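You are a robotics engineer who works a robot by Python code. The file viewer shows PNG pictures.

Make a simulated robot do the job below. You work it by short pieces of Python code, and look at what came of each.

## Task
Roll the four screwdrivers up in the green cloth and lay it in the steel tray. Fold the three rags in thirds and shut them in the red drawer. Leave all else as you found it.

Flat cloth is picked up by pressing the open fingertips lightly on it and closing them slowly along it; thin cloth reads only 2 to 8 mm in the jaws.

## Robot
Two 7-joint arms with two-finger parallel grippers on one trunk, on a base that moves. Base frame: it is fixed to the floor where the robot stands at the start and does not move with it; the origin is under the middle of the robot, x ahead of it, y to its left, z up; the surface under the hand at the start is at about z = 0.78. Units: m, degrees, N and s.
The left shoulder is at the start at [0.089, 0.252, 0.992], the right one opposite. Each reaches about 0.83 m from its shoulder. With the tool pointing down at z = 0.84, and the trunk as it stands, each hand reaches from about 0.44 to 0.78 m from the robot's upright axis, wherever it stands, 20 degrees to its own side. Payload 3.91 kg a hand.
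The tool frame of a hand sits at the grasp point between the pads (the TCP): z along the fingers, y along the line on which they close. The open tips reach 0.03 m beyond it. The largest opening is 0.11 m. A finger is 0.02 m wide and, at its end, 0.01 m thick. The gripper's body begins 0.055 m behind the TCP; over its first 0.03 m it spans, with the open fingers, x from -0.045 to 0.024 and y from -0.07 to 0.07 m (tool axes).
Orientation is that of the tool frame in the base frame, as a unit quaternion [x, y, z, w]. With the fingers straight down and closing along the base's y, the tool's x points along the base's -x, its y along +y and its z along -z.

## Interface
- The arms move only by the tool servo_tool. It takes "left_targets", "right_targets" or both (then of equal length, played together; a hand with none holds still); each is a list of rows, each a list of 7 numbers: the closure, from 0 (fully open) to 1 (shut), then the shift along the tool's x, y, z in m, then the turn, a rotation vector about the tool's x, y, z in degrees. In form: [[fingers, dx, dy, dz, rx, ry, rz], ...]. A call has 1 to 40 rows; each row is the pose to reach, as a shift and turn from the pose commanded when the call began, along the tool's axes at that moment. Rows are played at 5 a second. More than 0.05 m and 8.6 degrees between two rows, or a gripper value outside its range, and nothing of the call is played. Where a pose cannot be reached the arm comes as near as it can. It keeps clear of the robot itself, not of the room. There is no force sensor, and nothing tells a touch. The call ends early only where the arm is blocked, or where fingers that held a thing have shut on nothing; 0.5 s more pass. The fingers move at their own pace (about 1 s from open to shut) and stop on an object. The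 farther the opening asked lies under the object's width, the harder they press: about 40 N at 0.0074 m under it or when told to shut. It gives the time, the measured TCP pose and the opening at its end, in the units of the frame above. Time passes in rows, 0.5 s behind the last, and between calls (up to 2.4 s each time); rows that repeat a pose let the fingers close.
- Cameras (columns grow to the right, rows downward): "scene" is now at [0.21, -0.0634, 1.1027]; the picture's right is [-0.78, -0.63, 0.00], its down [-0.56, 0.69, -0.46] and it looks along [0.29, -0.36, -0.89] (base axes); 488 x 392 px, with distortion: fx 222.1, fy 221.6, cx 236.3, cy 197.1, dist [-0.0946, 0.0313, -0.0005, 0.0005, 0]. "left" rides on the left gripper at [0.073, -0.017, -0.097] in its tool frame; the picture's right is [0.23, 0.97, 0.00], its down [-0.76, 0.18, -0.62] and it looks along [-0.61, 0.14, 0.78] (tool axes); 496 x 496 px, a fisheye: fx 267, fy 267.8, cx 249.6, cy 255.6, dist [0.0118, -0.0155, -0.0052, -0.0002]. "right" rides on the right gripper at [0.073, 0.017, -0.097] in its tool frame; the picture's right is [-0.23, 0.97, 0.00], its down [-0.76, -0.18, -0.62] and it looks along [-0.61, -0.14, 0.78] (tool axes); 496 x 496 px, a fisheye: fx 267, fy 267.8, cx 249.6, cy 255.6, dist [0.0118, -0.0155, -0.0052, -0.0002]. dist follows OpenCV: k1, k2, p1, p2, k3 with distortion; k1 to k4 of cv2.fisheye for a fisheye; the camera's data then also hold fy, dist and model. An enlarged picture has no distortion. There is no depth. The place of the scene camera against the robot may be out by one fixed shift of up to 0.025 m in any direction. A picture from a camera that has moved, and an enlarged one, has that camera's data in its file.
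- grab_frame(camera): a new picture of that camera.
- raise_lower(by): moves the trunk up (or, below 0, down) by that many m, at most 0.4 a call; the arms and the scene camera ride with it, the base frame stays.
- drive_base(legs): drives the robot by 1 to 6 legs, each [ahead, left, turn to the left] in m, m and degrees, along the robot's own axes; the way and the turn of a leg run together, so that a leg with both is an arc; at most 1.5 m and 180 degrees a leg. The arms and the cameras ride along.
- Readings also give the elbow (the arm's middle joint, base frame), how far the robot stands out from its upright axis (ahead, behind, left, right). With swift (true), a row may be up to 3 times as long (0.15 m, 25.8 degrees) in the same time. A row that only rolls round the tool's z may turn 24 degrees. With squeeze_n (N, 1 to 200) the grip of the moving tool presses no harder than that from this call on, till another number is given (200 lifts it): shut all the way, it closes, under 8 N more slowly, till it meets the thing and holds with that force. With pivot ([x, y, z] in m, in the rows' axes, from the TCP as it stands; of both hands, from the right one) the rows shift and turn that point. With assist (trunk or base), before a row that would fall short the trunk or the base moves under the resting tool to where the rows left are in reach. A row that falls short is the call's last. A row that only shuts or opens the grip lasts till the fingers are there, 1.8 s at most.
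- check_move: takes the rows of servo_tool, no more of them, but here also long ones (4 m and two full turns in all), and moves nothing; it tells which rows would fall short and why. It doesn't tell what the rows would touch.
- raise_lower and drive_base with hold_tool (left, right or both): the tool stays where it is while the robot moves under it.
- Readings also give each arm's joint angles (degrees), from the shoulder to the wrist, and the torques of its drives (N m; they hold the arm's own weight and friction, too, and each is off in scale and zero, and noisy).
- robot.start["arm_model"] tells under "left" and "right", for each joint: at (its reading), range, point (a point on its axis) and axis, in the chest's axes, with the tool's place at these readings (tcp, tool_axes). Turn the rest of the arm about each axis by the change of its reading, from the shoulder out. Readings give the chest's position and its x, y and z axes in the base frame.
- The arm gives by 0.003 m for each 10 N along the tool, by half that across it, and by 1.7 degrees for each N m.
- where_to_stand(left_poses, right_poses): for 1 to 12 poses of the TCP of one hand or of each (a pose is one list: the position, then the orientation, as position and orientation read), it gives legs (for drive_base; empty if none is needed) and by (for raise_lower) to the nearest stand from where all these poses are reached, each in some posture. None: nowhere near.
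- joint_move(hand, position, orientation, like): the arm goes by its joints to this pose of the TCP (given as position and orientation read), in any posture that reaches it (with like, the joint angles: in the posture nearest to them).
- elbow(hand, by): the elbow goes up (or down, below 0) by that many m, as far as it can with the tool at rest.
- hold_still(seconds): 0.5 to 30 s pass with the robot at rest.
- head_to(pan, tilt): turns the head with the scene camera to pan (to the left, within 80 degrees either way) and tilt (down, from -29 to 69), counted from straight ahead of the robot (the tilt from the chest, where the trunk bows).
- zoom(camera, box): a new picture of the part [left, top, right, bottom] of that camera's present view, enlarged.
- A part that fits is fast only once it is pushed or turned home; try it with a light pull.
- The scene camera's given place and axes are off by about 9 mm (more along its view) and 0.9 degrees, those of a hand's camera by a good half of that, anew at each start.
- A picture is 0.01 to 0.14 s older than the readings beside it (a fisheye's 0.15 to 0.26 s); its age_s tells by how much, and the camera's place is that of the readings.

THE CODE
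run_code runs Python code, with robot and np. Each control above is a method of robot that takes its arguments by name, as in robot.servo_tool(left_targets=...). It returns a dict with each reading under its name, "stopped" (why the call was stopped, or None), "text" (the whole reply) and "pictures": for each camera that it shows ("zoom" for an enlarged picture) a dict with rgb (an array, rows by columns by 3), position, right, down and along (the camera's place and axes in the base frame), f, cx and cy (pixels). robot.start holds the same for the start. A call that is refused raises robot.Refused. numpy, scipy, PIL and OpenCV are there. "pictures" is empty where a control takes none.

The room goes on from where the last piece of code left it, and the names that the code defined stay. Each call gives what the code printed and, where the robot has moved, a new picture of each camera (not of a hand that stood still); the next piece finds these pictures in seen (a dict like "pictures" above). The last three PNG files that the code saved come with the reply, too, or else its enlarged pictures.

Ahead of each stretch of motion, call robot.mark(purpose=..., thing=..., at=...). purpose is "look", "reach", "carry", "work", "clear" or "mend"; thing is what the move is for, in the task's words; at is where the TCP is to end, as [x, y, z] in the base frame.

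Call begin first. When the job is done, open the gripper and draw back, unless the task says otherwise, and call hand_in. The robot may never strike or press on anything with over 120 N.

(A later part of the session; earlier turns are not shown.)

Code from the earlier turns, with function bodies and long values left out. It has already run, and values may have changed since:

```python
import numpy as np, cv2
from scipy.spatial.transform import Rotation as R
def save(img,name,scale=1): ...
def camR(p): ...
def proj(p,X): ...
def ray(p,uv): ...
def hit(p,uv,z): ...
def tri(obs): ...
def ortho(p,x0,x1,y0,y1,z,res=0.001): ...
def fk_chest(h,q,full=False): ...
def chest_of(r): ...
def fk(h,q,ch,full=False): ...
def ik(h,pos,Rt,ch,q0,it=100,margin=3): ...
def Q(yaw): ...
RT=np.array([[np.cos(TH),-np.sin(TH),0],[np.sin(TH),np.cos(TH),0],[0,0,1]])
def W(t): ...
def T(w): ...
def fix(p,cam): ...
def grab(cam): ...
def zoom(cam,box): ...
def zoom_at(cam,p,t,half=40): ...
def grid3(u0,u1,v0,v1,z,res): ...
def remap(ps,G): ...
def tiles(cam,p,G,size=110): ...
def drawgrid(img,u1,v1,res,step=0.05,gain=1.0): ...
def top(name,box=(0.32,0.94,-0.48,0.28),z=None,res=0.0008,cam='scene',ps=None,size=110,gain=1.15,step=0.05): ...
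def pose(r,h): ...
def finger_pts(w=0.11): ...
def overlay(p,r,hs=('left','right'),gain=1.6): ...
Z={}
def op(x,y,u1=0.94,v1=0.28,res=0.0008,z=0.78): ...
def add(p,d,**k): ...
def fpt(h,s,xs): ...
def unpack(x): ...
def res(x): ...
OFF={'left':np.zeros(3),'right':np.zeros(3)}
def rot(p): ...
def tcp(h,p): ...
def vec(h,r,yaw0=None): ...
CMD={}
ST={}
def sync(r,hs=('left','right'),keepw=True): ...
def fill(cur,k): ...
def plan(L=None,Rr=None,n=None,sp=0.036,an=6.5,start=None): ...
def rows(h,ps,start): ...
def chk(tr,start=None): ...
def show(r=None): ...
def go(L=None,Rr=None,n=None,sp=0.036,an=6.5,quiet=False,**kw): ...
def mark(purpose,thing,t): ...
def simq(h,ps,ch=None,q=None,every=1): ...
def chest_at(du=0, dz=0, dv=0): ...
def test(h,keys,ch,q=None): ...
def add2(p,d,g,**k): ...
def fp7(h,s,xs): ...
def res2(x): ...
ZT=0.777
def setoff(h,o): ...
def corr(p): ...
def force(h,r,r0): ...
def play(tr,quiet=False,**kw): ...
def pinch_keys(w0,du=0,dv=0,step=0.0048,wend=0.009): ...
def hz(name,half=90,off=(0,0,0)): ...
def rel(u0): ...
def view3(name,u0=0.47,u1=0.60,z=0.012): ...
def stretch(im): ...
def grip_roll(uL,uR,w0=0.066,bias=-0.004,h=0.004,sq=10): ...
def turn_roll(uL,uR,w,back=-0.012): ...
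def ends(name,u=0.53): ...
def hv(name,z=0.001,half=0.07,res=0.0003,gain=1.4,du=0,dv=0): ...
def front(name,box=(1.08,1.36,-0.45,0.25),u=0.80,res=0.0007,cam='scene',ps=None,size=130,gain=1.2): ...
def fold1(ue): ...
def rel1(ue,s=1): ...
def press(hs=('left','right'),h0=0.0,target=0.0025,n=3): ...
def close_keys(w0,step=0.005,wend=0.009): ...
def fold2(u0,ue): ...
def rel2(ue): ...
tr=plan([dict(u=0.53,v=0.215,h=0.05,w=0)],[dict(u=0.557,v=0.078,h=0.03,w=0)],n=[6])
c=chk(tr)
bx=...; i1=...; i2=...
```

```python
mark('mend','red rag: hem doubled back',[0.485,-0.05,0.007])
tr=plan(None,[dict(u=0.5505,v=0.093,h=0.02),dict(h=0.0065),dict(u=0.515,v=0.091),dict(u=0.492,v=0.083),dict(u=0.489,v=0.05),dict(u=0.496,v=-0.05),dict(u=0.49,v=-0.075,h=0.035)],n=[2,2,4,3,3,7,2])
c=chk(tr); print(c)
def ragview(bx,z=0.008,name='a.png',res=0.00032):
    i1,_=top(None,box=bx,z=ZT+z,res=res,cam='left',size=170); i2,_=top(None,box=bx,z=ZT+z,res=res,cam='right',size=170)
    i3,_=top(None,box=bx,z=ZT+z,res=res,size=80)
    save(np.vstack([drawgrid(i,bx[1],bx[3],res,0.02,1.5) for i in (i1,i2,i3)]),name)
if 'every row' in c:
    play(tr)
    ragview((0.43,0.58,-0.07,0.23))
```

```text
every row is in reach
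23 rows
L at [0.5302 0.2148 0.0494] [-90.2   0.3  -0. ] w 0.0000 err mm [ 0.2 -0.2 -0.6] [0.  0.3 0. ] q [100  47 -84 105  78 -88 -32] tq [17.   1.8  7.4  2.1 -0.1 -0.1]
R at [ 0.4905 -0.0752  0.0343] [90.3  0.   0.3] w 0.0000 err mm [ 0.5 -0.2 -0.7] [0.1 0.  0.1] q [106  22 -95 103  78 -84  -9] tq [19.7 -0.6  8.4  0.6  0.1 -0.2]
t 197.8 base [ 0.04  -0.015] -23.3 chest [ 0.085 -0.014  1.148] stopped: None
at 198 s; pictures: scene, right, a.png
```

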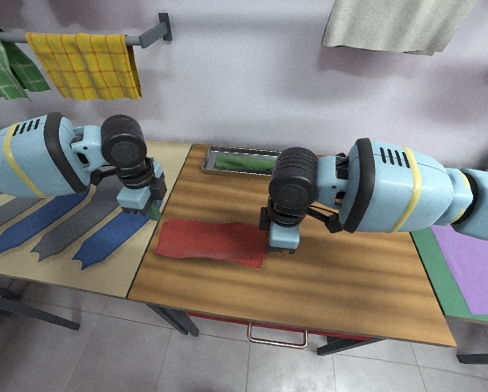

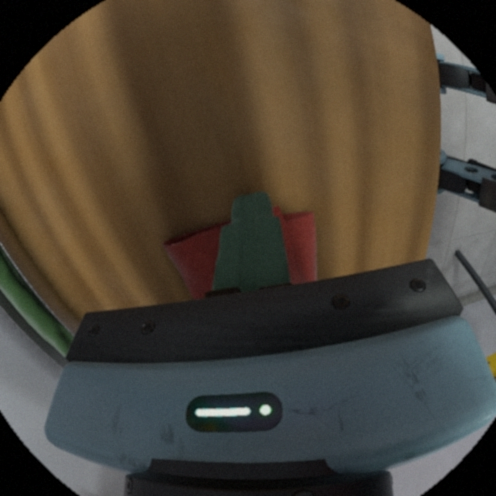

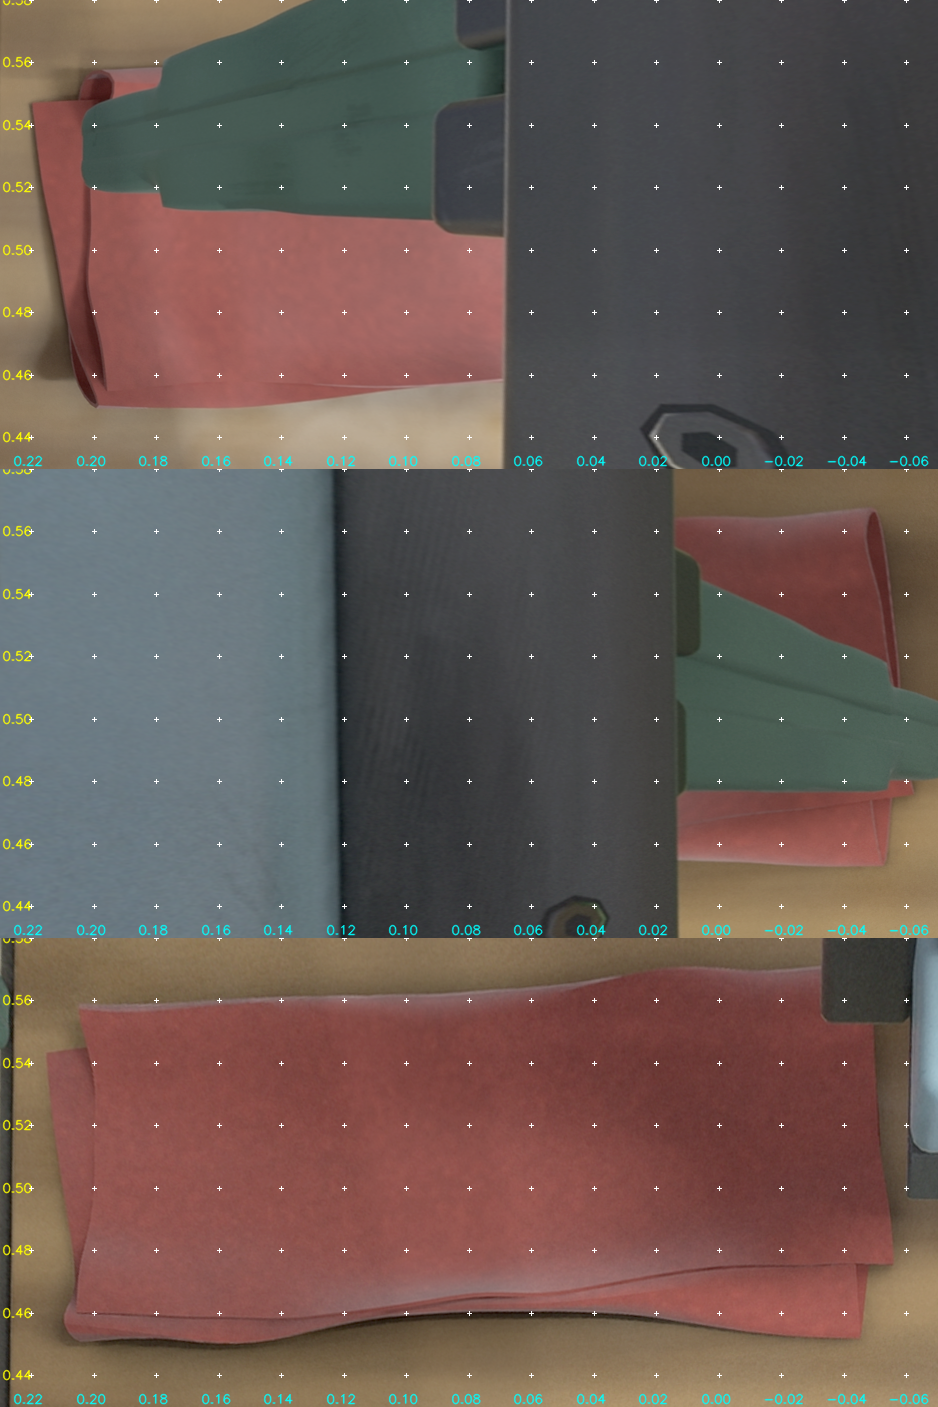

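```python
mark('reach','brown rag',[0.60,-0.44,0.12])
go([dict(u=0.50,v=0.16,h=0.12,w=0.05)],[dict(u=0.50,v=-0.21,h=0.12,w=0.05)],n=[6],quiet=True)
r=robot.drive_base(legs=[[0.085,-0.245,0]]); sync(r); show(r)
r=robot.head_to(pan=-5,tilt=45); ST['r']=r
p=grab('scene'); B1=p
z=zoom_at('scene',p,[0.78,-0.32,ZT+0.02],42); Z['br','s']=z; save((255*(z['rgb']/255.)**(1/1.5)).astype(np.uint8),'a.png',2)
bx=(0.64,0.94,-0.46,-0.16)
i3,BS=top(None,box=bx,z=ZT+0.01,res=0.00032,size=60); save(drawgrid(i3,bx[1],bx[3],0.00032,0.02,1.5),'b.png')
i1,BL=top(None,box=bx,z=ZT+0.01,res=0.0006,cam='left',size=120); i2,BR=top(None,box=bx,z=ZT+0.01,res=0.0006,cam='right',size=120)
save(np.hstack([drawgrid(i,bx[1],bx[3],0.0006,0.04,1.5) for i in (i1,i2)]),'c.png')
```

```text
L at [ 0.5838 -0.0853  0.1199] [-90.2   0.3  -0. ] w 0.0505 err mm [0. 0. 0.] [0. 0. 0.] q [107  42 -81 112  85 -95 -20] tq [16.6  1.6  7.2  1.6 -0.1  0. ]
R at [ 0.5843 -0.4557  0.1196] [90.3  0.   0.3] w 0.0505 err mm [0. 0. 0.] [0. 0. 0.] q [114  44 -90 114  87 -89 -21] tq [17.9 -0.2  8.3 -0.1  0.  -0.1]
t 202.4 base [ 0.124 -0.261] -23.3 chest [ 0.169 -0.259  1.147] stopped: None
at 204 s; pictures: scene, right, left, a.png, b.png, c.png
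```

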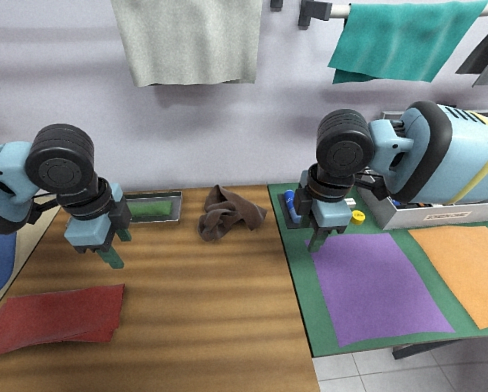

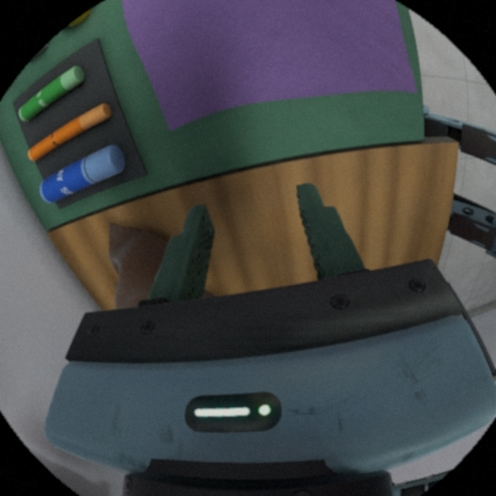

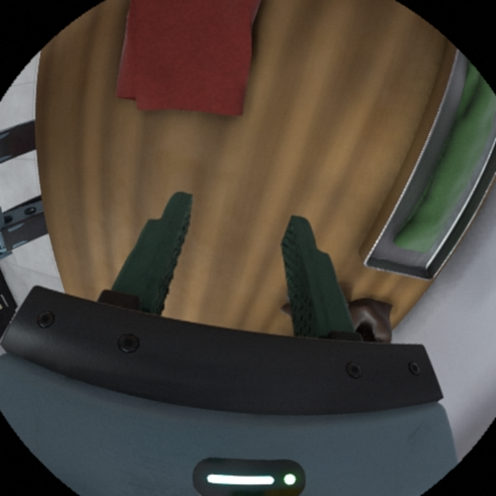

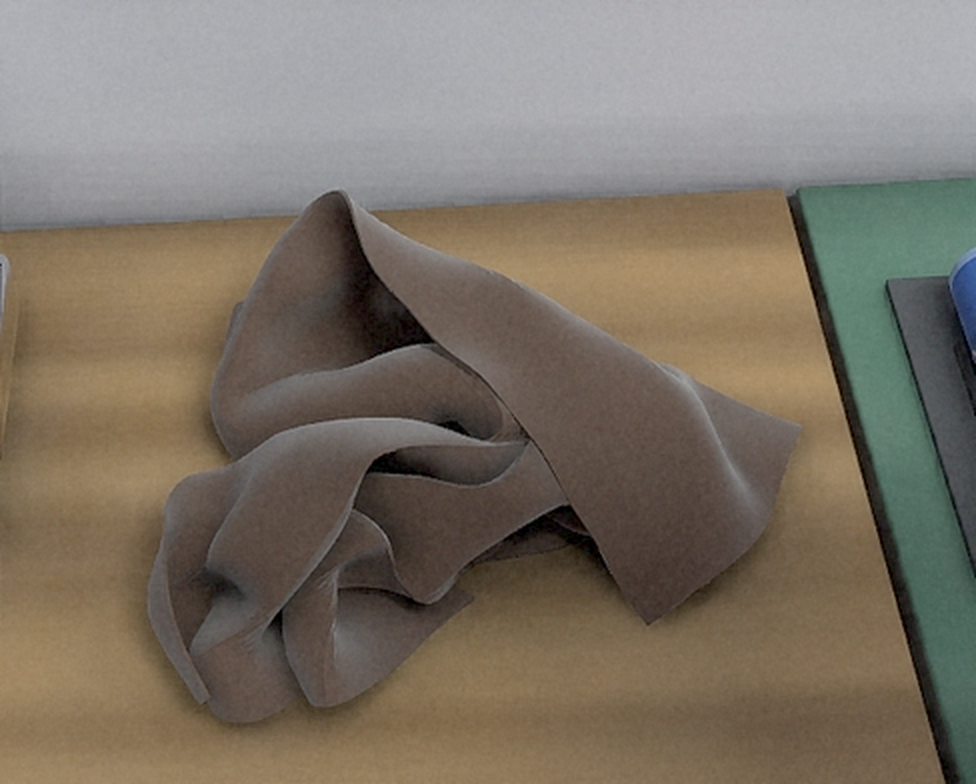

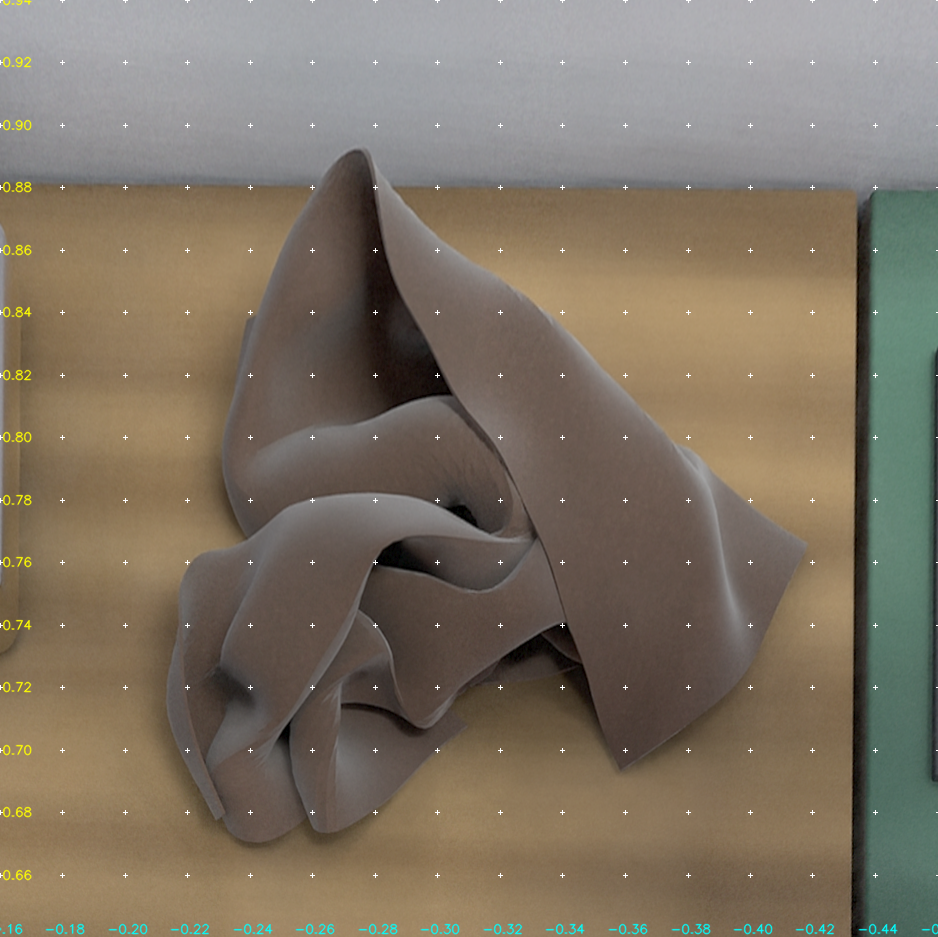

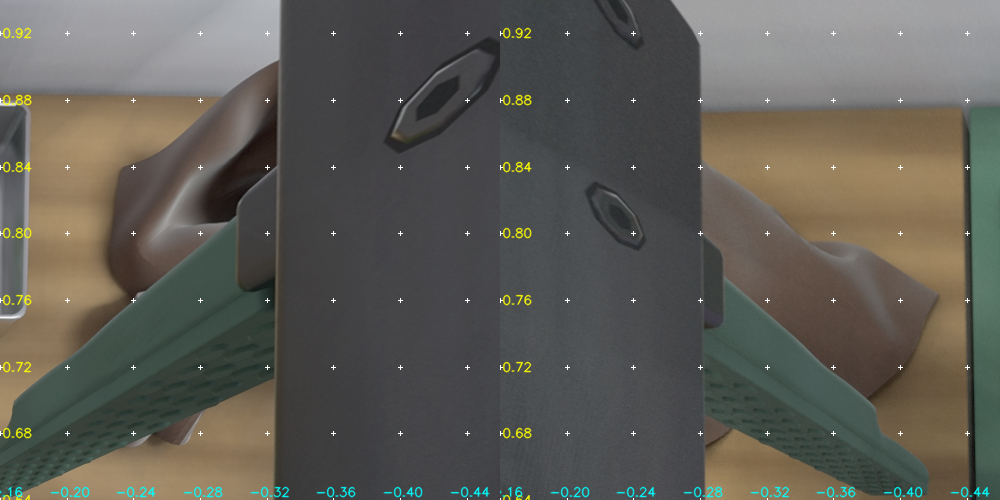

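```python
mark('reach','brown rag: free corner',[0.718,-0.368,0.045])
def plan_roll(L=None,Rr=None,**k): return plan(L,Rr,**k)
tr=plan(None,[dict(u=0.716,v=-0.368,h=0.05,yaw=-74,w=0.034)],an=8)
o=simq('right',tr['right']); print(np.round(o[-1][0]),max(e for q,e in o))
c=chk(tr); print(c)
if 'every row' in c:
    play(tr)
    p=grab('right'); z=zoom_at('right',p,[0.725,-0.36,ZT+0.01],100); Z['c1','r']=z; save((255*(z['rgb'][::-1,::-1]/255.)**(1/1.5)).astype(np.uint8),'a.png',2)
    bx=(0.66,0.80,-0.44,-0.28)
    i2,BR=top(None,box=bx,z=ZT+0.005,res=0.00032,cam='right',size=150); i3,_=top(None,box=bx,z=ZT+0.005,res=0.00032,ps=BS)
    save(np.hstack([drawgrid(i,bx[1],bx[3],0.00032,0.02,1.5) for i in (i2,i3)]),'c.png')
```

```text
[106.  18. -88.  71.  80. -86. 127.] 0.00014291521146048058
every row is in reach
25 rows
L at [ 0.5839 -0.0851  0.1197] [-90.2   0.3  -0. ] w 0.0505 err mm [ 0.1  0.3 -0.2] [0. 0. 0.] q [107  42 -81 112  85 -95 -20] tq [16.3  1.6  7.3  1.6 -0.1 -0. ]
R at [ 0.7163 -0.3679  0.0496] [-74.2  -0.    0.3] w 0.0353 err mm [ 0.3  0.1 -0.4] [-0.2 -0.   0. ] q [106  18 -87  71  80 -86 127] tq [22.7  0.3  8.   0.9 -0.   0.1]
t 208.9 base [ 0.124 -0.261] -23.3 chest [ 0.17  -0.259  1.147] stopped: None
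at 209 s; pictures: scene, right, a.png, c.png
```

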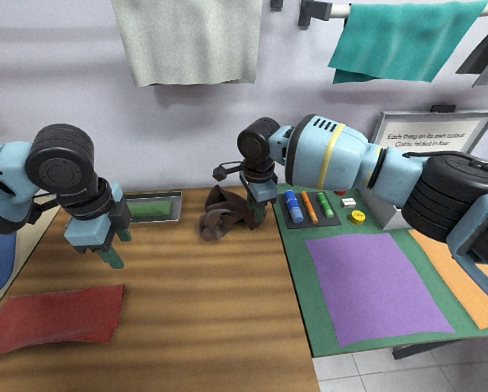

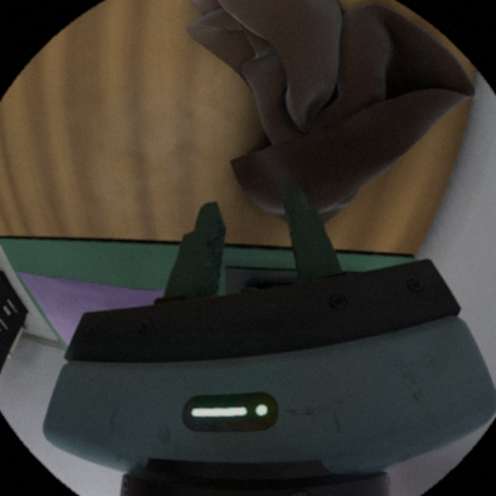

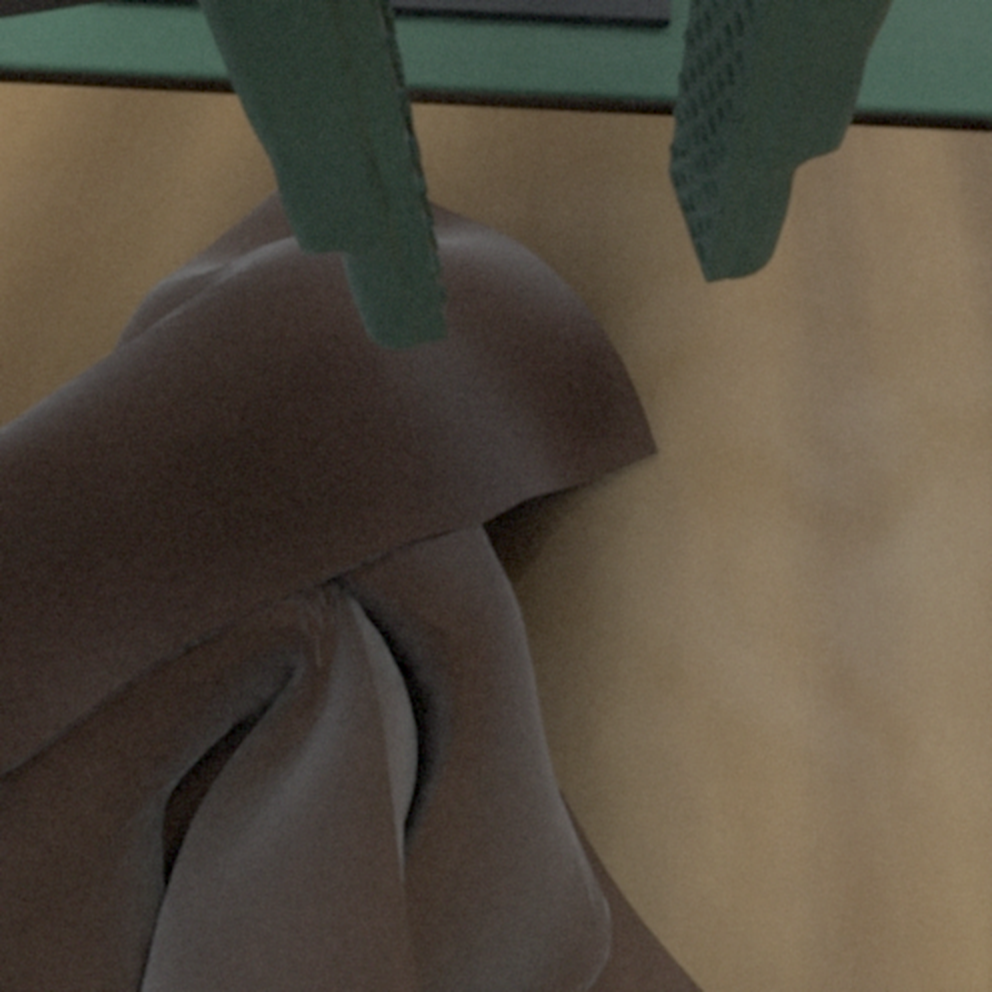

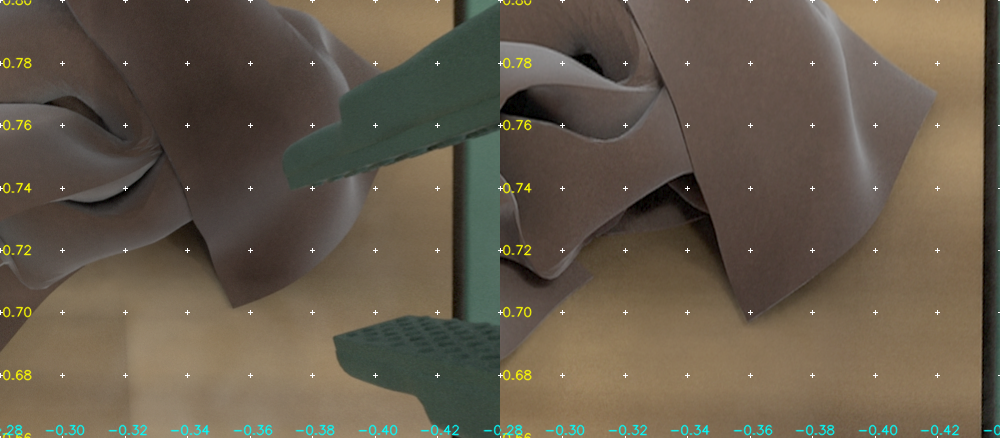

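```python
mark('work','brown rag: pinch the corner',[0.721,-0.369,0.0])
go(None,[dict(u=0.7215,v=-0.369,h=0.025,w=0.031),dict(h=0.006)],n=[2,2],quiet=True)
press(('right',),h0=-0.001,n=2)
def close2(w0,step=0.005,wend=0.009):
    ks=close_keys(w0,step,wend)
    return [dict(k,dh=-0.0001) for k in ks]
r=go(None,close2(0.031),squeeze_n=40)
def hz1(h,name,half=90,off=(0,0,0),sc=1.5):
    p=grab(h); c=CMD[h]; z=zoom_at(h,p,[c[0]+off[0],c[1]+off[1],c[2]+ZT+off[2]],half)
    save((255*(z['rgb'][::-1,::-1]/255.)**(1/1.6)).astype(np.uint8),name,sc); return z
hz1('right','a.png');
```

```text
press {'right': (np.float64(2.9), np.float64(-0.001))}
7 rows
L at [ 0.5834 -0.0852  0.12  ] [-90.2   0.3  -0. ] w 0.0505 err mm [-0.4  0.1  0.1] [0. 0. 0.] q [107  42 -81 112  85 -95 -20] tq [16.9  1.8  6.8  1.3 -0.1 -0.1]
R at [ 0.7226 -0.3687  0.002 ] [-74.1  -0.4  -0.1] w 0.0017 err mm [1.1 0.3 3.7] [-0.1 -0.4 -0.3] q [101  16 -88  66  77 -82 124] tq [19.2 -0.3  5.6  1.   0.1  0.2]
t 213.7 base [ 0.124 -0.261] -23.3 chest [ 0.169 -0.259  1.147] stopped: None
at 214 s; pictures: scene, right, a.png
```

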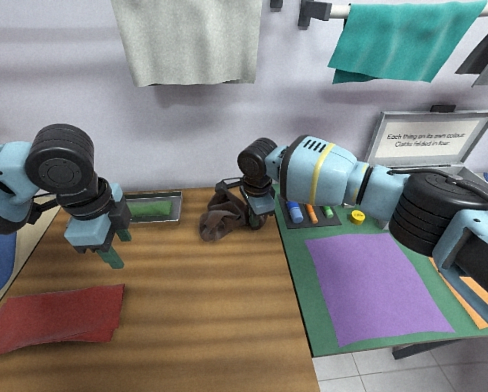

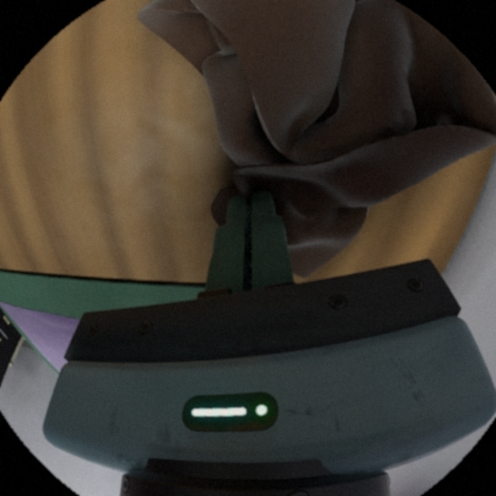

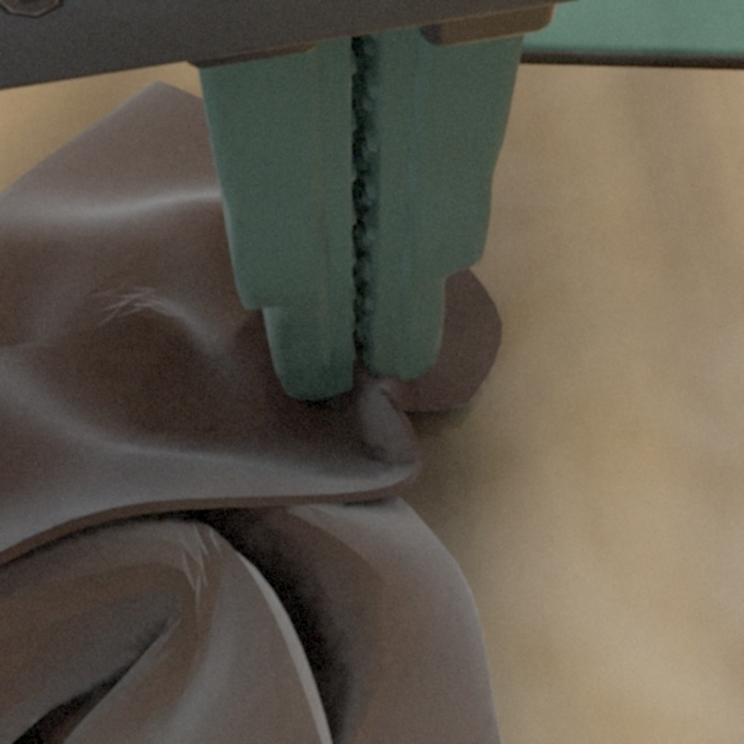

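```python
mark('carry','brown rag',[0.655,-0.37,0.41])
tr=plan(None,[dict(u=0.69,v=-0.36,h=0.12,yaw=-40),dict(u=0.655,v=-0.36,h=0.27,yaw=30,lean=-25),dict(u=0.655,v=-0.37,h=0.41,yaw=90,lean=-65)],an=8)
c=chk(tr); print(c)
if 'every row' in c:
    play(tr)
    r=robot.hold_still(seconds=1.0); ST['r']=r
    p=grab('scene'); z=zoom('scene',[170,20,370,260]); Z['hang','s']=z; save((255*(z['rgb']/255.)**(1/1.5)).astype(np.uint8),'a.png',2)
```

```text
every row is in reach
24 rows
L at [ 0.5836 -0.0853  0.1199] [-90.2   0.3  -0. ] w 0.0505 err mm [-0.1  0.1  0. ] [0. 0. 0.] q [107  42 -81 112  85 -95 -20] tq [16.6  0.8  7.5  1.3 -0.  -0.1]
R at [ 0.6546 -0.3694  0.4102] [ 89.9 -65.2   0.3] w 0.0017 err mm [-0.4  0.6  0.2] [-0.1 -0.2  0. ] q [145  33 -90 127  53 -93   3] tq [15.9 -0.3  7.  -3.2 -0.7  0. ]
t 218.9 base [ 0.124 -0.261] -23.3 chest [ 0.169 -0.259  1.147] stopped: None
at 220 s; pictures: scene, right, a.png
```

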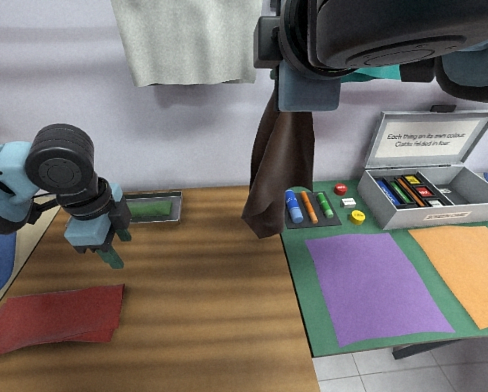

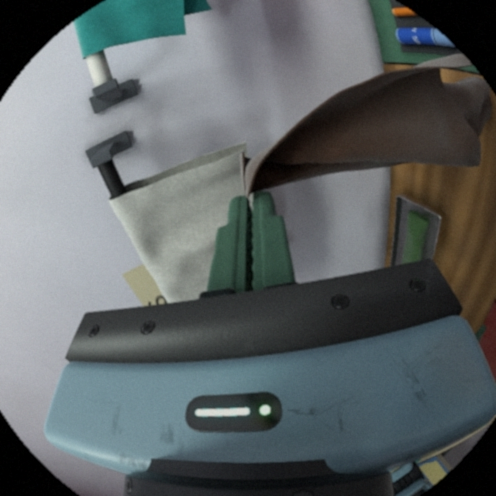

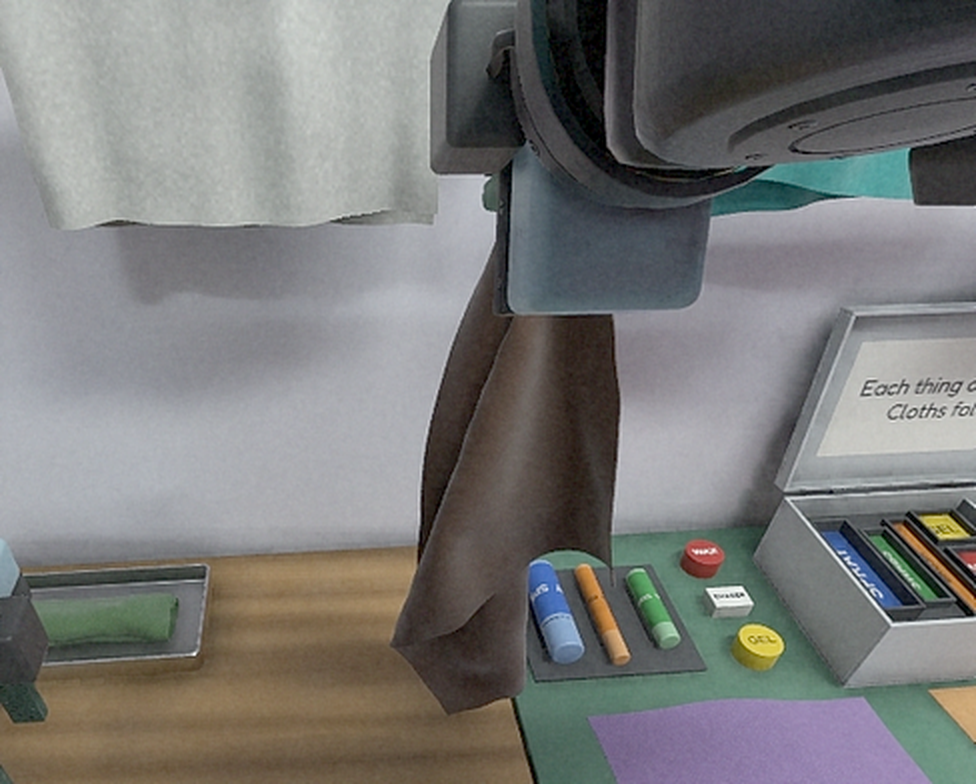

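```python
i,HS=front(None,box=(0.76,1.20,-0.50,-0.24),u=0.66,res=0.00045,size=90,gain=1.7); save(i,'a.png')
p=grab('right'); z=zoom('right',[230,10,496,276]); Z['hang','r']=z; save((255*(z['rgb']/255.)**(1/1.7)).astype(np.uint8),'b.png',2)
z=zoom('right',[380,40,496,180]); Z['hang','r2']=z; save((255*(z['rgb']/255.)**(1/1.7)).astype(np.uint8),'c.png',2)
```

```text
at 224 s; pictures: a.png, b.png, c.png
```

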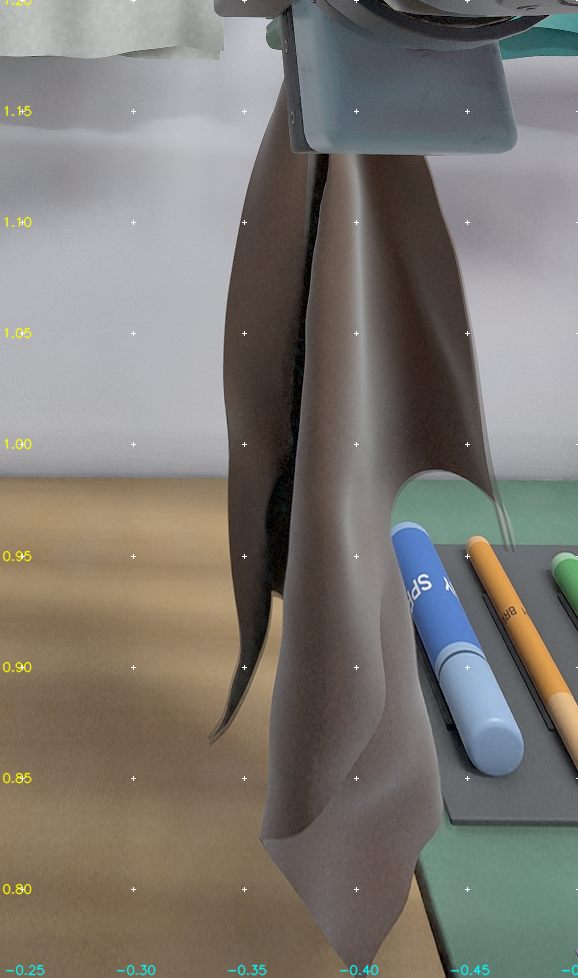

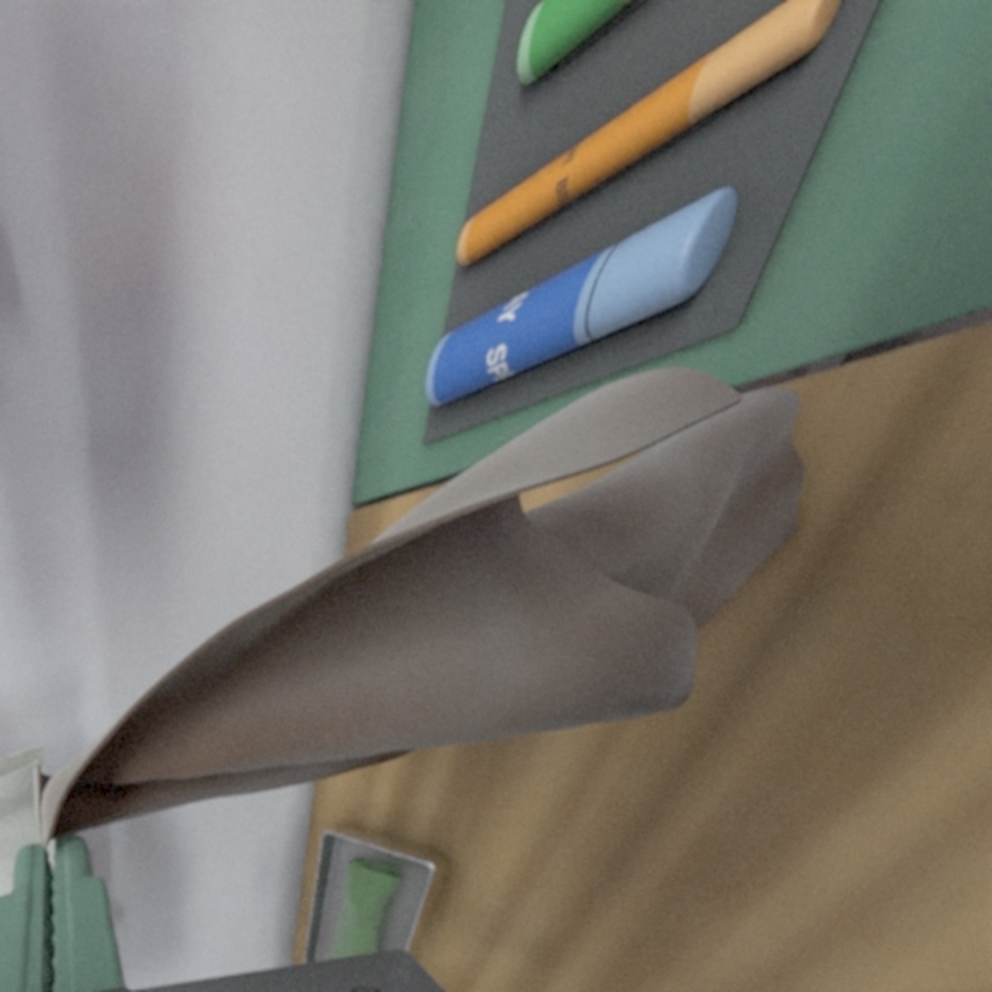

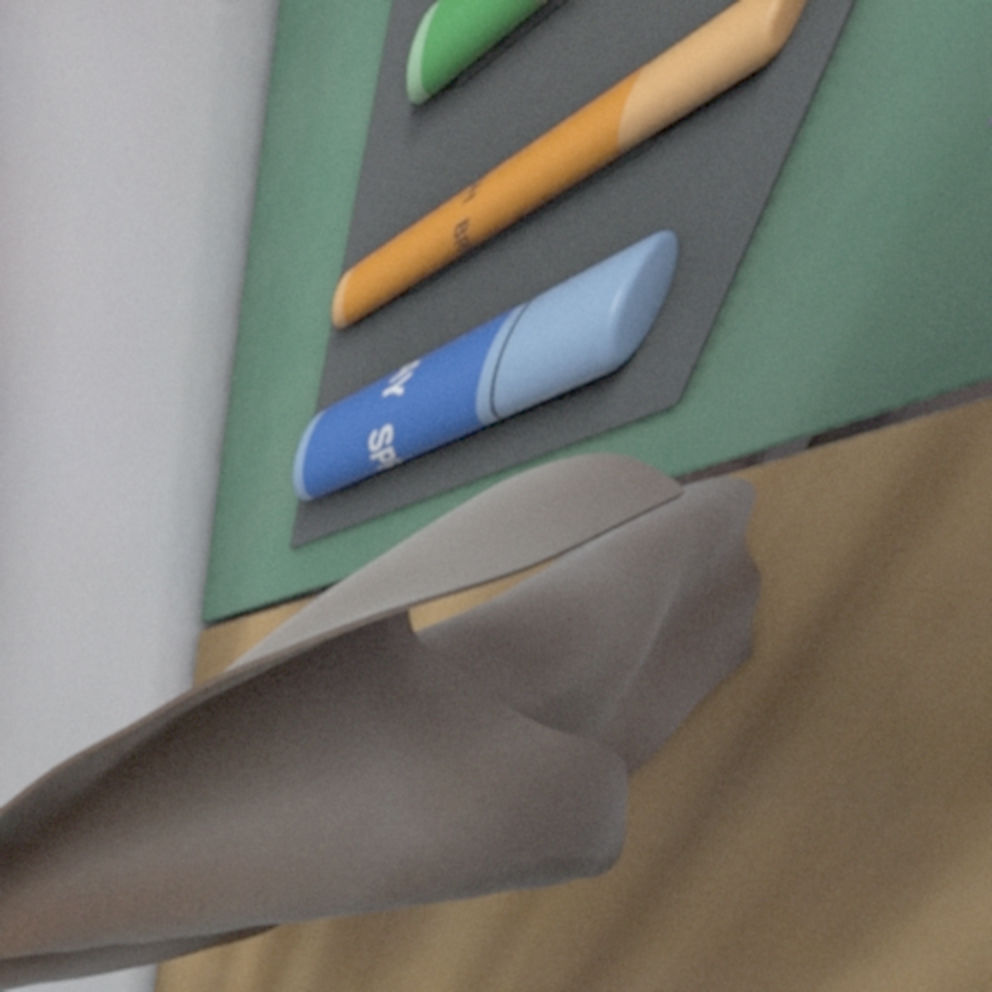

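```python
mark('reach','brown rag: second corner',[0.57,-0.20,0.18])
tr=plan([dict(u=0.56,v=-0.19,h=0.18,yaw=-90,side=80,w=0.05)],[dict(u=0.645,v=-0.32,h=0.395,yaw=0,lean=-35,side=-42)],an=6.5)
for h in tr:
    o=simq(h,tr[h]); print(h,np.round(o[-1][0]),max(e for q,e in o),T(fk(h,o[-1][0],chest_of(ST['r']),True)[2][[3,5]]).round(2).tolist())
c=chk(tr); print(c)
if 'every row' in c:
    play(tr)
```

```text
left [ 67.  53. -52. 114. 131. -43. -69.] 0.0002148297674466632 [[0.34, 0.24, 0.98], [0.56, 0.03, 1.0]]
right [118.  41. -60. 118.  80. -68.  79.] 0.0002990751505917097 [[0.45, -0.71, 1.16], [0.53, -0.45, 1.3]]
every row is in reach
19 rows
L at [ 0.5604 -0.1894  0.18  ] [-89.9   0.2  79.8] w 0.0505 err mm [ 0.4  0.6 -0. ] [ 0.1 -0.1 -0.2] q [ 66  52 -51 114 130 -44 -68] tq [13.2  5.6  6.4  4.4  0.4  0.3]
R at [ 0.6454 -0.3194  0.3951] [ -0.1 -35.  -42.2] w 0.0017 err mm [0.4 0.6 0.1] [-0.1  0.  -0.2] q [118  42 -61 117  80 -67  79] tq [17.  -0.4  8.1 -1.7 -0.2  0.9]
t 228.0 base [ 0.124 -0.261] -23.3 chest [ 0.17  -0.259  1.147] stopped: None
at 228 s; pictures: scene, right, left
```

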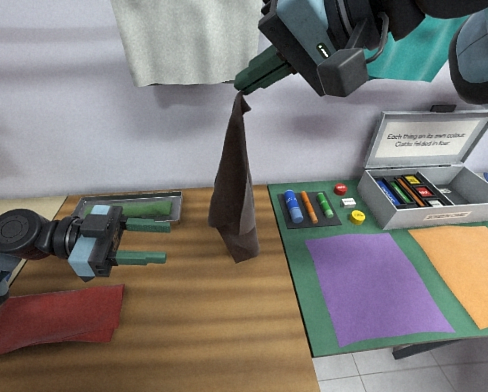

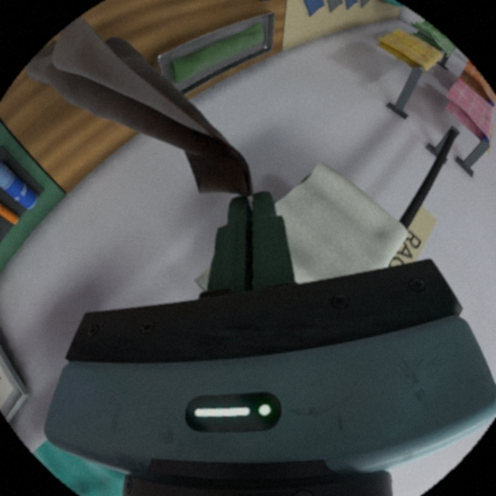

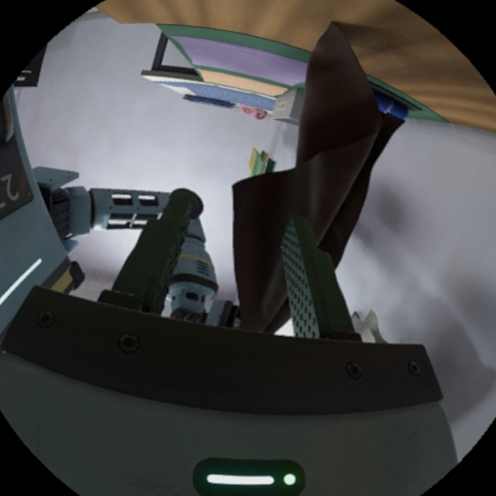

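```python
def br(z,g=1.8): return (255*(z['rgb']/255.)**(1/g)).astype(np.uint8)
def look3(t,name='a.png',hs=(60,110,70)):
    out={}
    for c,hh in zip(('scene','left','right'),hs):
        p=grab(c); out[c]=zoom_at(c,p,t,hh)
    a=np.zeros((496,488,3),np.uint8); a[:392]=br(out['scene'])
    save(np.hstack([a,br(out['left']),br(out['right'])]),name); return out
Q1=look3([0.60,-0.31,0.95])
Q2=look3([0.60,-0.31,0.95],'b.png')
```

```text
at 230 s; pictures: a.png, b.png
```

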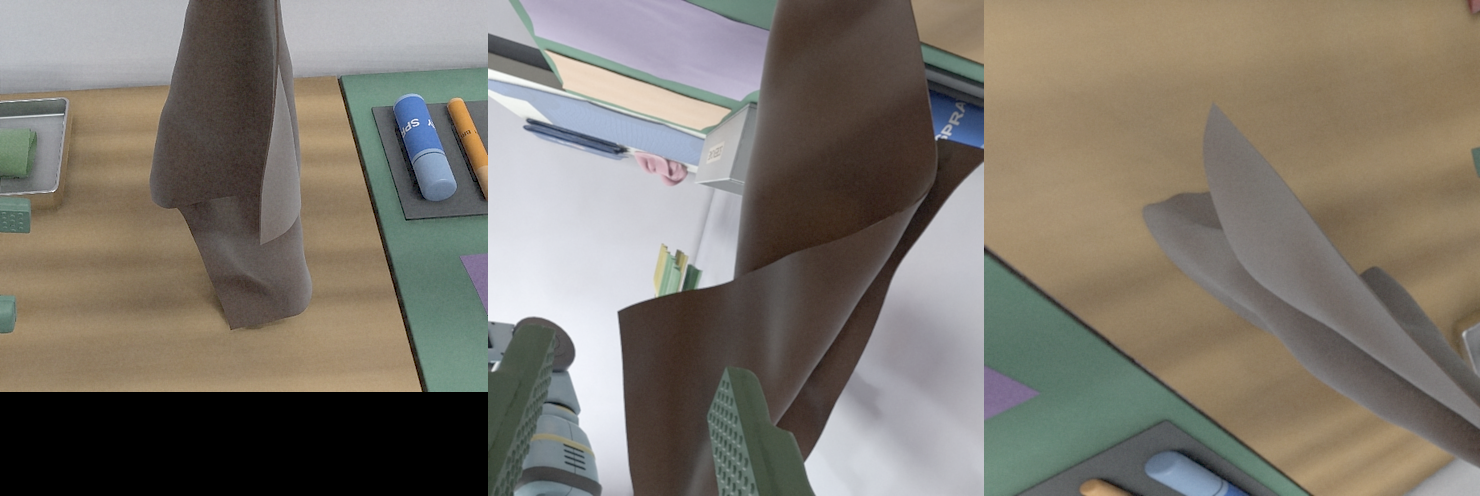

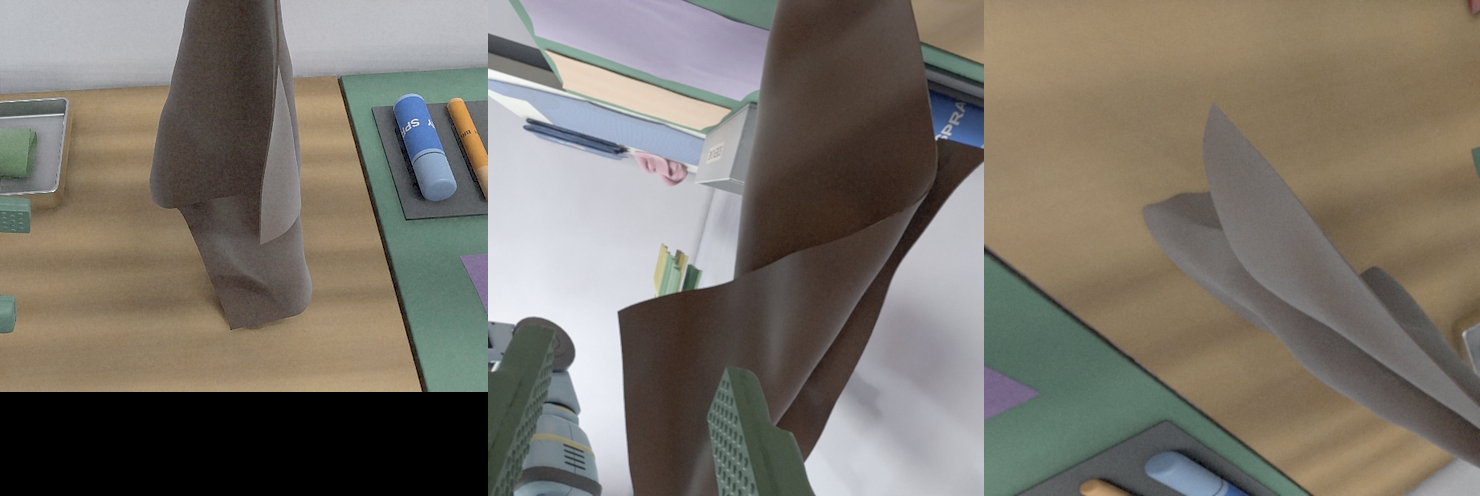

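```python
X,e=tri([(Q2['scene'],(261,245)),(Q2['left'],(130,312)),(Q2['right'],(230,102))]); print(T(X),e)
print('S+L',T(tri([(Q2['scene'],(261,245)),(Q2['left'],(130,312))])[0]))
def curve(pa,A,pb,B):
    B=np.array(B,float); s=np.linspace(0,len(B)-1,200); Bi=np.stack([np.interp(s,np.arange(len(B)),B[:,k]) for k in (0,1)],-1)
    for a in A:
        o=[tri([(pa,a),(pb,b)]) for b in Bi]; X,e=min(o,key=lambda t:t[1][0]); print('  ',T(X).round(3),round(e[0],4))
print('short'); curve(Q2['left'],[(132,345),(134,380),(140,440),(145,495)],Q2['scene'],[(261,245),(265,170),(272,100),(277,50),(276,0)])
print('long'); curve(Q2['left'],[(150,304),(170,298),(215,290),(250,277)],Q2['scene'],[(261,245),(285,230),(300,213),(299,190),(280,178),(240,190),(180,207)])
print('long'); curve(Q2['left'],[(150,304),(170,298),(215,290),(250,277)],Q2['right'],[(230,102),(220,140),(225,190),(240,230),(270,275)])
```

```text
[ 0.5517 -0.3159  0.9677] [0.0014457140849982715, 0.001223616780822658, 0.001865753825309701]
S+L [ 0.5521 -0.3144  0.9677]
short
   [ 0.557 -0.316  0.987] 0.0001
   [ 0.563 -0.317  1.008] 0.0001
   [ 0.575 -0.32   1.05 ] 0.0001
   [ 0.588 -0.322  1.093] 0.0001
long
   [ 0.564 -0.33   0.964] 0.0
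   [ 0.575 -0.338  0.96 ] 0.0
   [ 0.601 -0.342  0.95 ] 0.0
   [ 0.618 -0.337  0.938] 0.0
long
   [ 0.564 -0.335  0.966] 0.0
   [ 0.575 -0.342  0.961] 0.0
   [ 0.598 -0.342  0.949] 0.0031
   [ 0.609 -0.338  0.935] 0.0098
at 230 s; pictures: none, as the robot has not moved
```

```python
def frame2vec(tip,z,x,w,yaw0):
    z=np.array(z,float); z/=np.linalg.norm(z); x=np.array(x,float); x-=z*(x@z); x/=np.linalg.norm(x)
    Rm=RT@np.stack([x,np.cross(z,x),z],1)
    fake={'left_position':W(np.array(tip)+OFF['left'])-0.03*Rm[:,2],'left_orientation':R.from_matrix(Rm).as_quat(),'left_width':w}
    return vec('left',fake,yaw0)
zl=np.array([0.68,-0.70,-0.22]); tip=np.array([0.5715,-0.330,0.985])
g=frame2vec(tip,zl,[-0.26,0.05,-0.96],0.04,-90); pre=frame2vec(tip-0.055*zl,zl,[-0.26,0.05,-0.96],0.04,-90); print(g)
mark('reach','brown rag: second corner',g[:3])
tr=plan([list(pre),list(g)],None,n=[None,4])
o=simq('left',tr['left']); print(np.round(o[-1][0]),max(e for q,e in o))
c=chk(tr); print(c)
if 'every row' in c:
    play(tr); Q=look3(list(tip),hs=(35,90,50))
```

```text
[  0.5715  -0.33     0.208  -37.0708 -53.8588  55.4429   0.04  ]
[ 96.  29. -92. 134.  -4. -61.  87.] 0.024128214129580473
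left hand would fall short: row 6, 7, 8, 9, 10 (row 6: joint 4 at its end (1 is at the shoulder); short by 0.007 m and 3.0 degrees; another posture of the arm reaches the last pose; with assist the robot looks for a place from which the rows are in reach)
at 230 s; pictures: scene
```

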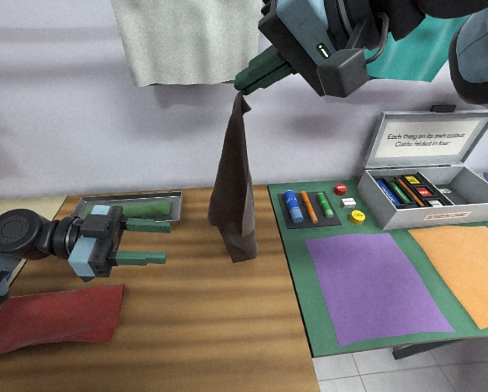

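```python
zl=np.array([0.55,-0.81,-0.19]); tip=np.array([0.5705,-0.332,0.985])
g=frame2vec(tip,zl,[-0.26,0.05,-0.96],0.042,-90); pre=frame2vec(tip-0.045*zl,zl,[-0.26,0.05,-0.96],0.042,-90); print(g)
tr=plan([list(pre),list(g)],None,n=[9,4])
o=simq('left',tr['left']); print(np.round([q for q,e in o])[::3],max(e for q,e in o))
c=chk(tr); print(c)
if 'every row' in c:
    play(tr); Q=look3(list(tip),hs=(35,90,50))
```

```text
[  0.5705  -0.332    0.208  -44.999  -44.3883  65.3718   0.042 ]
[[ 70.  55. -56. 121. 121. -33. -55.]
 [ 73.  53. -62. 135.  52. -26.  21.]
 [ 61.  38. -53. 140.  26. -44.  39.]
 [ 60.  30. -55. 138.  19. -49.  41.]
 [ 62.  25. -56. 131.  18. -48.  39.]] 0.0002925965390118235
every row is in reach
13 rows
L at [ 0.5699 -0.3322  0.2079] [-45.3 -44.3  65.6] w 0.0413 err mm [-0.6 -0.2 -0.1] [-0.3  0.1  0.2] q [ 61  25 -55 131  19 -48  38] tq [11.4 -0.1  4.2  6.2 -0.4  0.8]
R at [ 0.6451 -0.3192  0.3952] [  0.  -34.9 -42.1] w 0.0017 err mm [0.1 0.8 0.2] [ 0.   0.1 -0.1] q [118  42 -61 118  80 -67  79] tq [16.8  0.1  8.1 -1.6 -0.2  1. ]
t 233.3 base [ 0.124 -0.261] -23.3 chest [ 0.169 -0.259  1.147] stopped: None
at 233 s; pictures: scene, left, a.png
```

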